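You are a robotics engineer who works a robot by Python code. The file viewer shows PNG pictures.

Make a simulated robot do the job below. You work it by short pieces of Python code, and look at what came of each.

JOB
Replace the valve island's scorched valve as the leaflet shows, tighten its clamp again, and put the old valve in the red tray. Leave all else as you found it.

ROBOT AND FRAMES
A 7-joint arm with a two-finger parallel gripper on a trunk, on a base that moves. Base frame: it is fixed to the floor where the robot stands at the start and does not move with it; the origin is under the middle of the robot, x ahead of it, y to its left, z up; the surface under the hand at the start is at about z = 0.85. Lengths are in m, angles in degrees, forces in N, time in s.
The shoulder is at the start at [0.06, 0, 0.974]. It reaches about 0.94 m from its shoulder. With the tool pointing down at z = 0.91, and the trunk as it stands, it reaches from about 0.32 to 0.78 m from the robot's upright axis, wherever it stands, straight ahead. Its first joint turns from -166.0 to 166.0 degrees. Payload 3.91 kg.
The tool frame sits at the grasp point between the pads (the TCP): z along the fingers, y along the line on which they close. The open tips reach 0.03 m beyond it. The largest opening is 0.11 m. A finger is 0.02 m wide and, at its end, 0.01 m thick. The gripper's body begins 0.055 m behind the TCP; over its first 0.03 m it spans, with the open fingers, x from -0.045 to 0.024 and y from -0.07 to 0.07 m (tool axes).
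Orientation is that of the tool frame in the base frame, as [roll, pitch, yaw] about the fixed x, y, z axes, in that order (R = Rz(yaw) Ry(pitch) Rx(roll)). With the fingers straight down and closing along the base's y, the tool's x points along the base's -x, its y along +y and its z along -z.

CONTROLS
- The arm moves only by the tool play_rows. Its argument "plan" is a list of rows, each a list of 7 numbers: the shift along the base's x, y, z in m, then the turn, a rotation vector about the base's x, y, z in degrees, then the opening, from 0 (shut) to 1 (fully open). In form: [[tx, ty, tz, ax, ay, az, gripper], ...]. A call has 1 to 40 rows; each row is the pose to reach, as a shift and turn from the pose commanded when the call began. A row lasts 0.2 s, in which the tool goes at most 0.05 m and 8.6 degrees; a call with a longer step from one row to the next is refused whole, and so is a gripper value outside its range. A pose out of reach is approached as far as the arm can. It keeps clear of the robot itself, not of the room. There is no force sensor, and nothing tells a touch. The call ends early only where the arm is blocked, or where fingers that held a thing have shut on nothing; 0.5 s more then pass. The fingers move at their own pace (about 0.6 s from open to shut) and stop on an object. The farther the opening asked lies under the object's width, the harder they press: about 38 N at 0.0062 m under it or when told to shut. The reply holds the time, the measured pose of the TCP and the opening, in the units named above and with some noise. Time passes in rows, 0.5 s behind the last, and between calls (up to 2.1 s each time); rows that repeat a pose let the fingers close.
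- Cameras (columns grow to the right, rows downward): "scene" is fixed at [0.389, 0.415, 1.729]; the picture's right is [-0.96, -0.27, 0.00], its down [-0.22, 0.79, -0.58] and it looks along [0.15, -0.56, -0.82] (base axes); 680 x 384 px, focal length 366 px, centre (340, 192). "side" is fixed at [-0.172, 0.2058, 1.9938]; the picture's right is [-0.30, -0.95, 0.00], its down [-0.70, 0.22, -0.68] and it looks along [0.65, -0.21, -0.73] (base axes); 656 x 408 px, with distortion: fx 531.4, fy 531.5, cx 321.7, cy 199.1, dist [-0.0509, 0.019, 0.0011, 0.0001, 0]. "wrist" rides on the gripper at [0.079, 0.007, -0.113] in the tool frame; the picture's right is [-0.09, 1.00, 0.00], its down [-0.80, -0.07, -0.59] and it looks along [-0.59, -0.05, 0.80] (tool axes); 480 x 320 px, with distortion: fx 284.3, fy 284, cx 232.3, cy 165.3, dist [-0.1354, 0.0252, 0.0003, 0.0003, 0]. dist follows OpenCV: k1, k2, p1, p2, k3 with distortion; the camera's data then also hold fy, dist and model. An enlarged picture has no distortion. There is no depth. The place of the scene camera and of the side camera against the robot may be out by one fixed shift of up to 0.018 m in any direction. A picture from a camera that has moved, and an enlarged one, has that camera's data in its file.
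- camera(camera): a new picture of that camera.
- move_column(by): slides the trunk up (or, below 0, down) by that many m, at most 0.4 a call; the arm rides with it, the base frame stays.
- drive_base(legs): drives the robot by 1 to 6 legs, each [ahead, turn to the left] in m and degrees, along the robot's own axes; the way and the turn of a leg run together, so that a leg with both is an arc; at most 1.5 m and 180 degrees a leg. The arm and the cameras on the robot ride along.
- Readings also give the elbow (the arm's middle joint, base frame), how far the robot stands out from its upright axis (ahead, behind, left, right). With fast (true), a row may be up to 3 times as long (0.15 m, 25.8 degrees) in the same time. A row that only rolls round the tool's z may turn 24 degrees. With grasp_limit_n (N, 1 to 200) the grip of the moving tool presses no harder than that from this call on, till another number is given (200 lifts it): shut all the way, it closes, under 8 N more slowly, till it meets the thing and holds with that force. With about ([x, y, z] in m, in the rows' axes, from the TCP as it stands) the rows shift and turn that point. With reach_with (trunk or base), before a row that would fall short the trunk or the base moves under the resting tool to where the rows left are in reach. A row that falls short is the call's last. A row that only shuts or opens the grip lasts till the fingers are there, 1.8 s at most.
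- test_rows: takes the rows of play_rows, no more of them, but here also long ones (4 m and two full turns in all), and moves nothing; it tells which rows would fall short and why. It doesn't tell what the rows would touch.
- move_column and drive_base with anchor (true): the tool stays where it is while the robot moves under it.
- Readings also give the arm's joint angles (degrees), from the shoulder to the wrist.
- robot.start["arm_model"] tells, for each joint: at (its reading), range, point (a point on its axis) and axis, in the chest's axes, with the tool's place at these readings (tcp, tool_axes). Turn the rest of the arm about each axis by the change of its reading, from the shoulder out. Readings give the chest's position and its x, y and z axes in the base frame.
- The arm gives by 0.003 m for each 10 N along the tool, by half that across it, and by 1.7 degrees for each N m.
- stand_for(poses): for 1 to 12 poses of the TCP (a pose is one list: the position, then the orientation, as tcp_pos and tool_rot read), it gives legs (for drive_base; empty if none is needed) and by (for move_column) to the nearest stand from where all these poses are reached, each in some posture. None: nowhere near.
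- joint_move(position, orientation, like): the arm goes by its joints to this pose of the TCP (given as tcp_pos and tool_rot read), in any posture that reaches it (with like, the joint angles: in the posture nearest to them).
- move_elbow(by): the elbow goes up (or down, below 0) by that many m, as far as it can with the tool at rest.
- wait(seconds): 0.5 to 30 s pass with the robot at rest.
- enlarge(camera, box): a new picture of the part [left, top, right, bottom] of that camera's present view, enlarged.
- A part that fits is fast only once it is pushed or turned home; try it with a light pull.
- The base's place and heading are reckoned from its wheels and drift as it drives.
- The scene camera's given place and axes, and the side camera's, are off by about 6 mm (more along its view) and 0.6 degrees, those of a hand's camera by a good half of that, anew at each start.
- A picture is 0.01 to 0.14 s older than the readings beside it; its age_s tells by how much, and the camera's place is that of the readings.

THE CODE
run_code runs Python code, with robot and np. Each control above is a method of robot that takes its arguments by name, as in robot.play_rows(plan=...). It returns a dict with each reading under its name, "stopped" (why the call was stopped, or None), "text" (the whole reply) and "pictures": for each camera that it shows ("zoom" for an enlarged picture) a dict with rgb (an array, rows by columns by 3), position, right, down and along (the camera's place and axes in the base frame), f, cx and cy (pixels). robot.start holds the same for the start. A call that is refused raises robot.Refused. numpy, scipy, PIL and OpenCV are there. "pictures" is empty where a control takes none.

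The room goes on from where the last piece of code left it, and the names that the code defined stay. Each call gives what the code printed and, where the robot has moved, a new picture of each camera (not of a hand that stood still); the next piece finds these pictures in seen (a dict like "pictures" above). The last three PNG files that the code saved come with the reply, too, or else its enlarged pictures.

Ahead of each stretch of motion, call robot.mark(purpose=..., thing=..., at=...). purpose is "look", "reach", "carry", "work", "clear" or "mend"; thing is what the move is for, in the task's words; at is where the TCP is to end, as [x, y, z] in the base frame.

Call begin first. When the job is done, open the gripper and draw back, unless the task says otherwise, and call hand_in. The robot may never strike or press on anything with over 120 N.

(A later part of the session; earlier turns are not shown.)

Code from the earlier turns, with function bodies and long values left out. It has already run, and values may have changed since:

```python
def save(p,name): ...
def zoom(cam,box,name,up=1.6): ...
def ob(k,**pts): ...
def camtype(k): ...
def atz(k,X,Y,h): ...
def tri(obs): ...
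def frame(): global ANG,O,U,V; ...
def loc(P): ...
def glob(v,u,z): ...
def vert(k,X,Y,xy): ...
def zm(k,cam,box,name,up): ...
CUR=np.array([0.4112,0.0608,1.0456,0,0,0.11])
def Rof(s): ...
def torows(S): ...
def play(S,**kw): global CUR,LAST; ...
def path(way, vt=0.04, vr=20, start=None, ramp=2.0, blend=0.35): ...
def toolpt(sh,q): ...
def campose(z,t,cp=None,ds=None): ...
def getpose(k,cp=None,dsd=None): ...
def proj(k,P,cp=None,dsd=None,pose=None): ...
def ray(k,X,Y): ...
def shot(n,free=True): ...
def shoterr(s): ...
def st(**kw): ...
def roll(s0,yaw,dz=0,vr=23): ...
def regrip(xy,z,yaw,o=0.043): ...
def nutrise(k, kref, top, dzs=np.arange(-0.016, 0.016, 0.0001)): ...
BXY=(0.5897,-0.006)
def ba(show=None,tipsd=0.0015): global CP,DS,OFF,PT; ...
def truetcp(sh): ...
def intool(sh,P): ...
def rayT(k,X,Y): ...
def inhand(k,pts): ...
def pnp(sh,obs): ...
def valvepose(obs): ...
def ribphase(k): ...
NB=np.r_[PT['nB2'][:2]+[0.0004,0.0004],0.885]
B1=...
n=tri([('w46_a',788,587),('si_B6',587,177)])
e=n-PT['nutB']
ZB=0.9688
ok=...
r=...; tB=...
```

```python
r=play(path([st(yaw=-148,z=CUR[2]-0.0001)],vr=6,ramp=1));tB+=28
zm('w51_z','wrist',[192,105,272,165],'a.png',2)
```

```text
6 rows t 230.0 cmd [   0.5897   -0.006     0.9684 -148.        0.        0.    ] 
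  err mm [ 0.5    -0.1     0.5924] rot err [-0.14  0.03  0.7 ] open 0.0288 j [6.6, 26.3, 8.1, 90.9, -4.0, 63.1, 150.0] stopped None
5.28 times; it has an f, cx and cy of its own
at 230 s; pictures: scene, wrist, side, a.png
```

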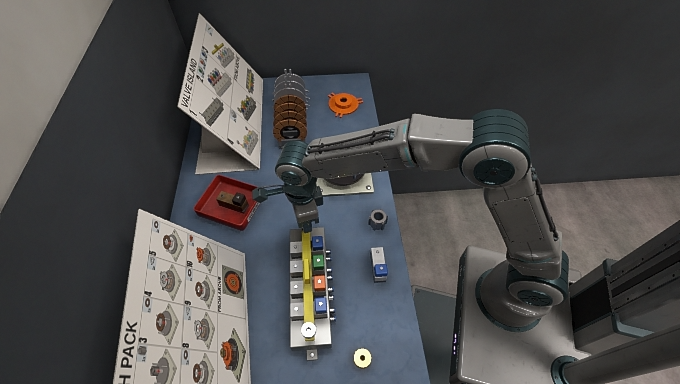

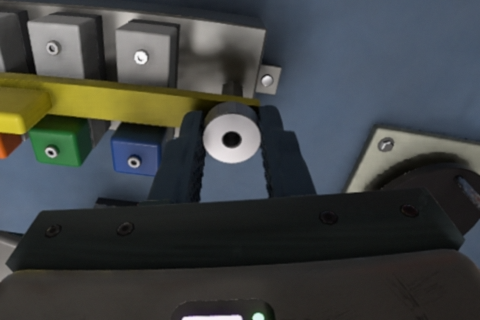

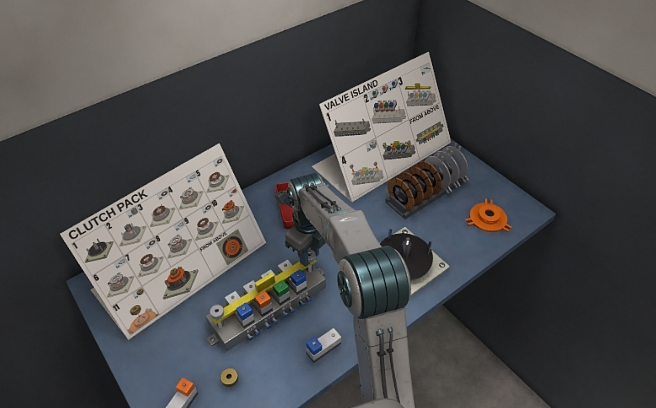

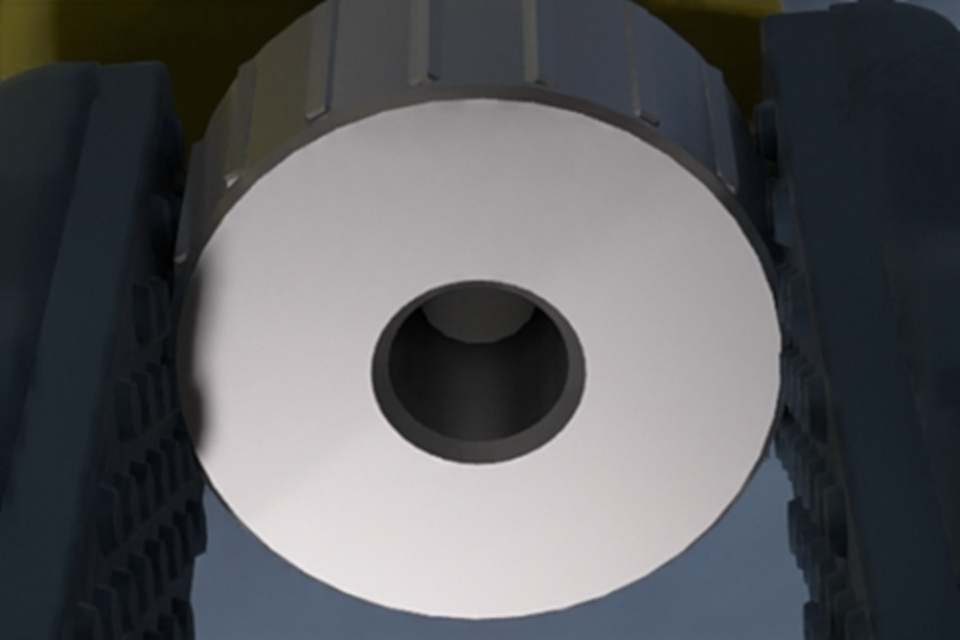

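```python
robot.mark(purpose='clear',thing='right thumb nut',at=[0.49,-0.06,1.08])
play([st(o=0.048)])
play(path([[*BXY,1.015,-148,0,0.056,0.022],[0.56,-0.022,1.055,-148,0,0.09,0.035],[0.49,-0.06,1.08,-148,0,0.11,0.035]]))
zm('sc_F','scene',[270,205,350,365],'a.png',2)
zm('si_F','side',[195,240,335,355],'b.png',2)
zm('sc_a2','scene',[275,208,345,272],'c.png',2)
```

```text
1 rows t 230.6 cmd [   0.5897   -0.006     0.9684 -148.        0.        0.048 ] 
  err mm [ 0.5    -0.1     0.4924] rot err [0.03 0.14 0.1 ] open 0.0477 j [6.5, 26.3, 8.0, 90.9, -4.0, 63.1, 150.4] stopped None
8 rows t 232.7 cmd [   0.49   -0.06    1.08 -148.      0.      0.11] 
  err mm [-1.1  0.2 -0.5] rot err [ 0.02 -0.22  0.1 ] open 0.1086 j [12.2, 7.4, 4.8, 98.9, -0.6, 73.5, 140.6] stopped None
2.40 times; it has an f, cx and cy of its own
3.55 times; it has an f, cx and cy of its own
6.00 times; it has an f, cx and cy of its own
at 233 s; pictures: scene, wrist, side, a.png, b.png, c.png
```

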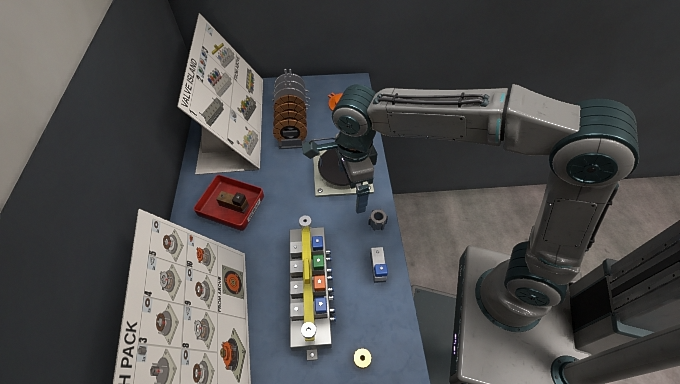

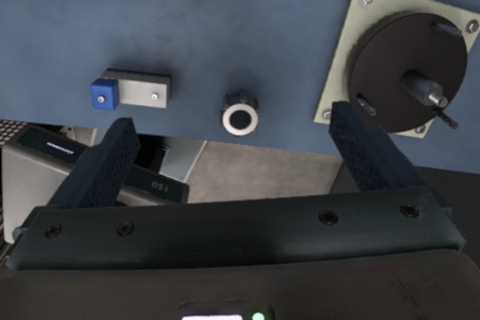

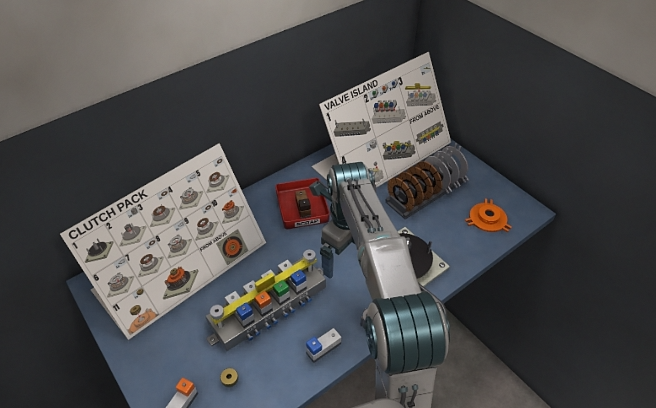

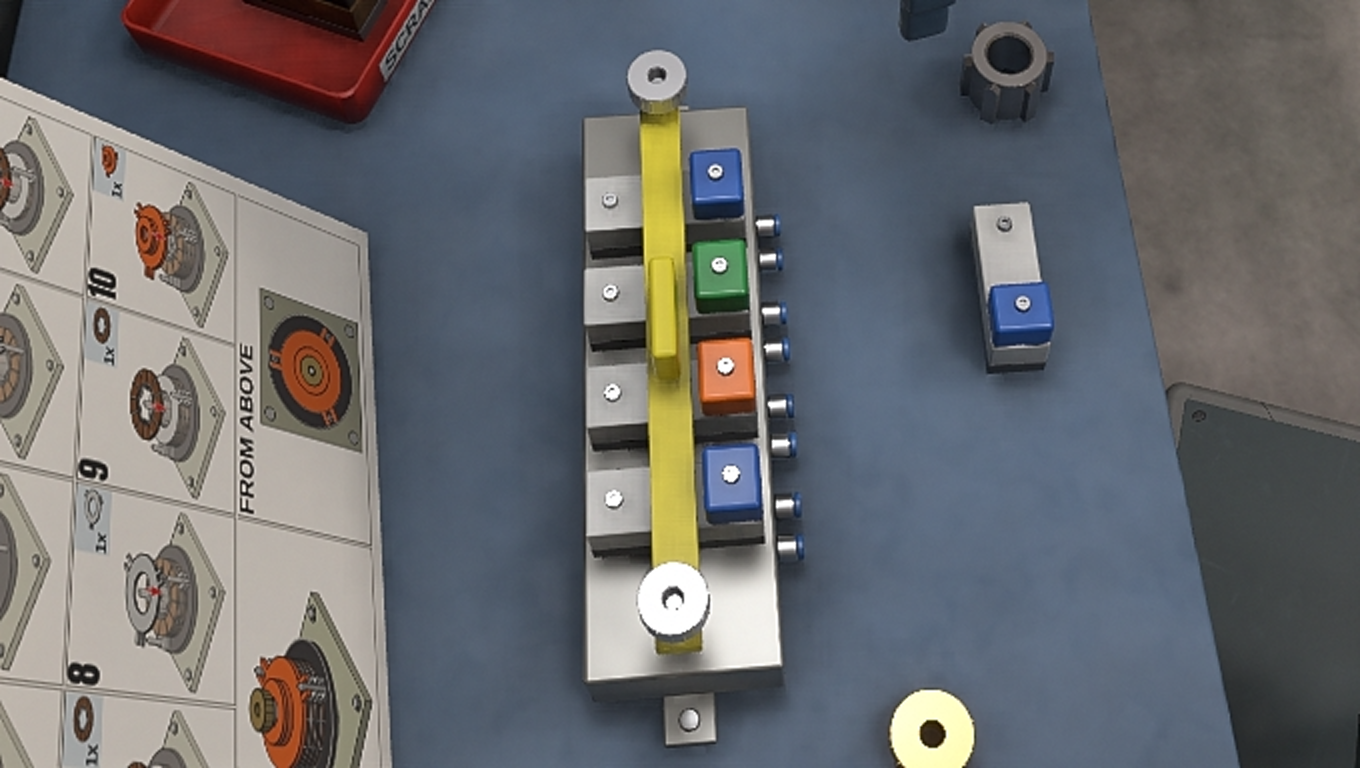

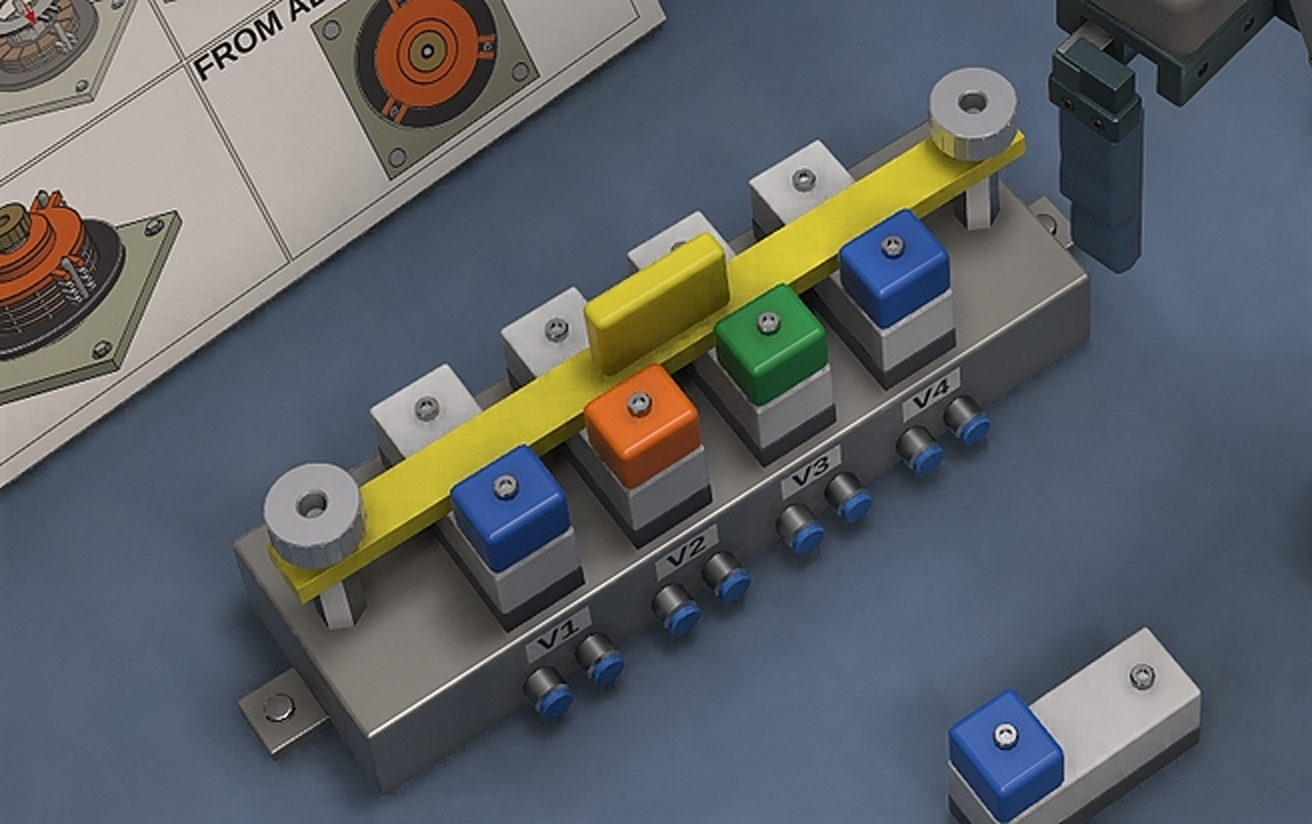

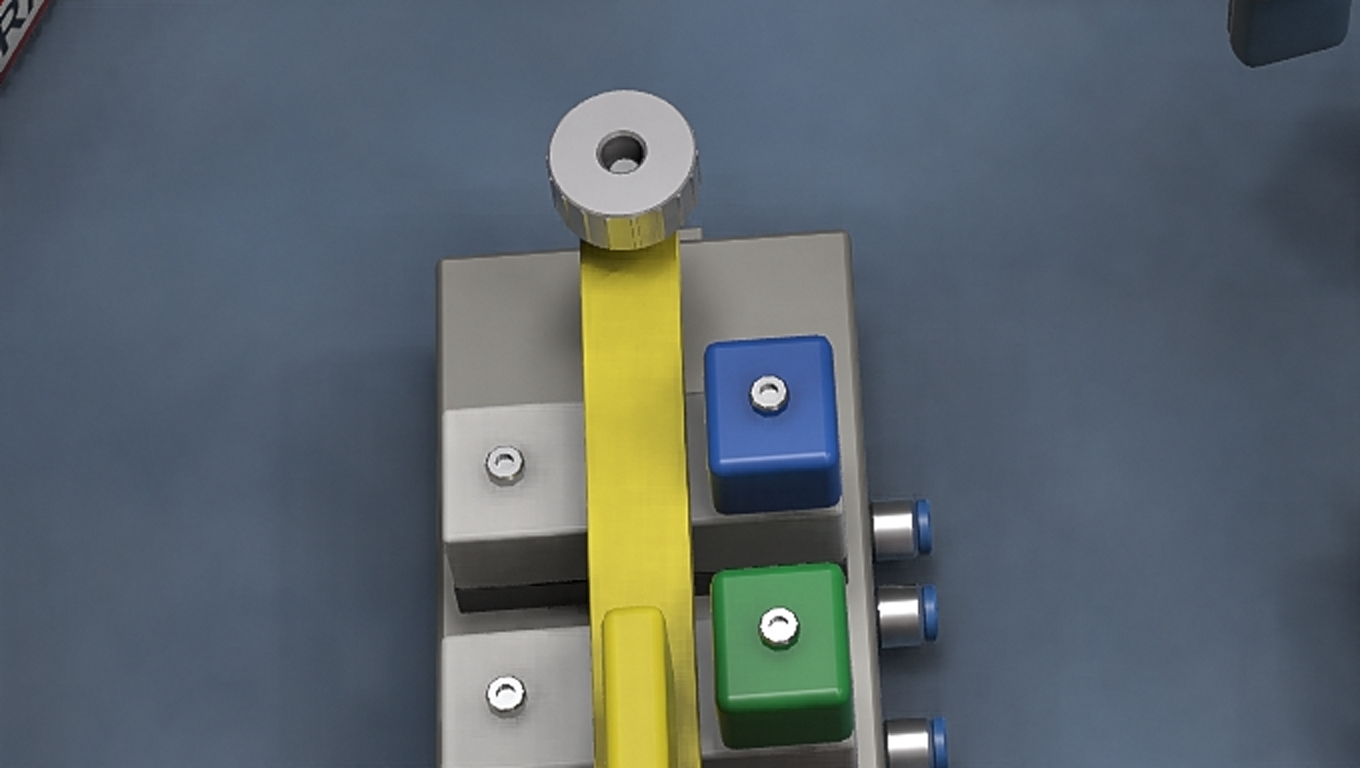

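Request:
hand_in()

```text
Handed in.
```

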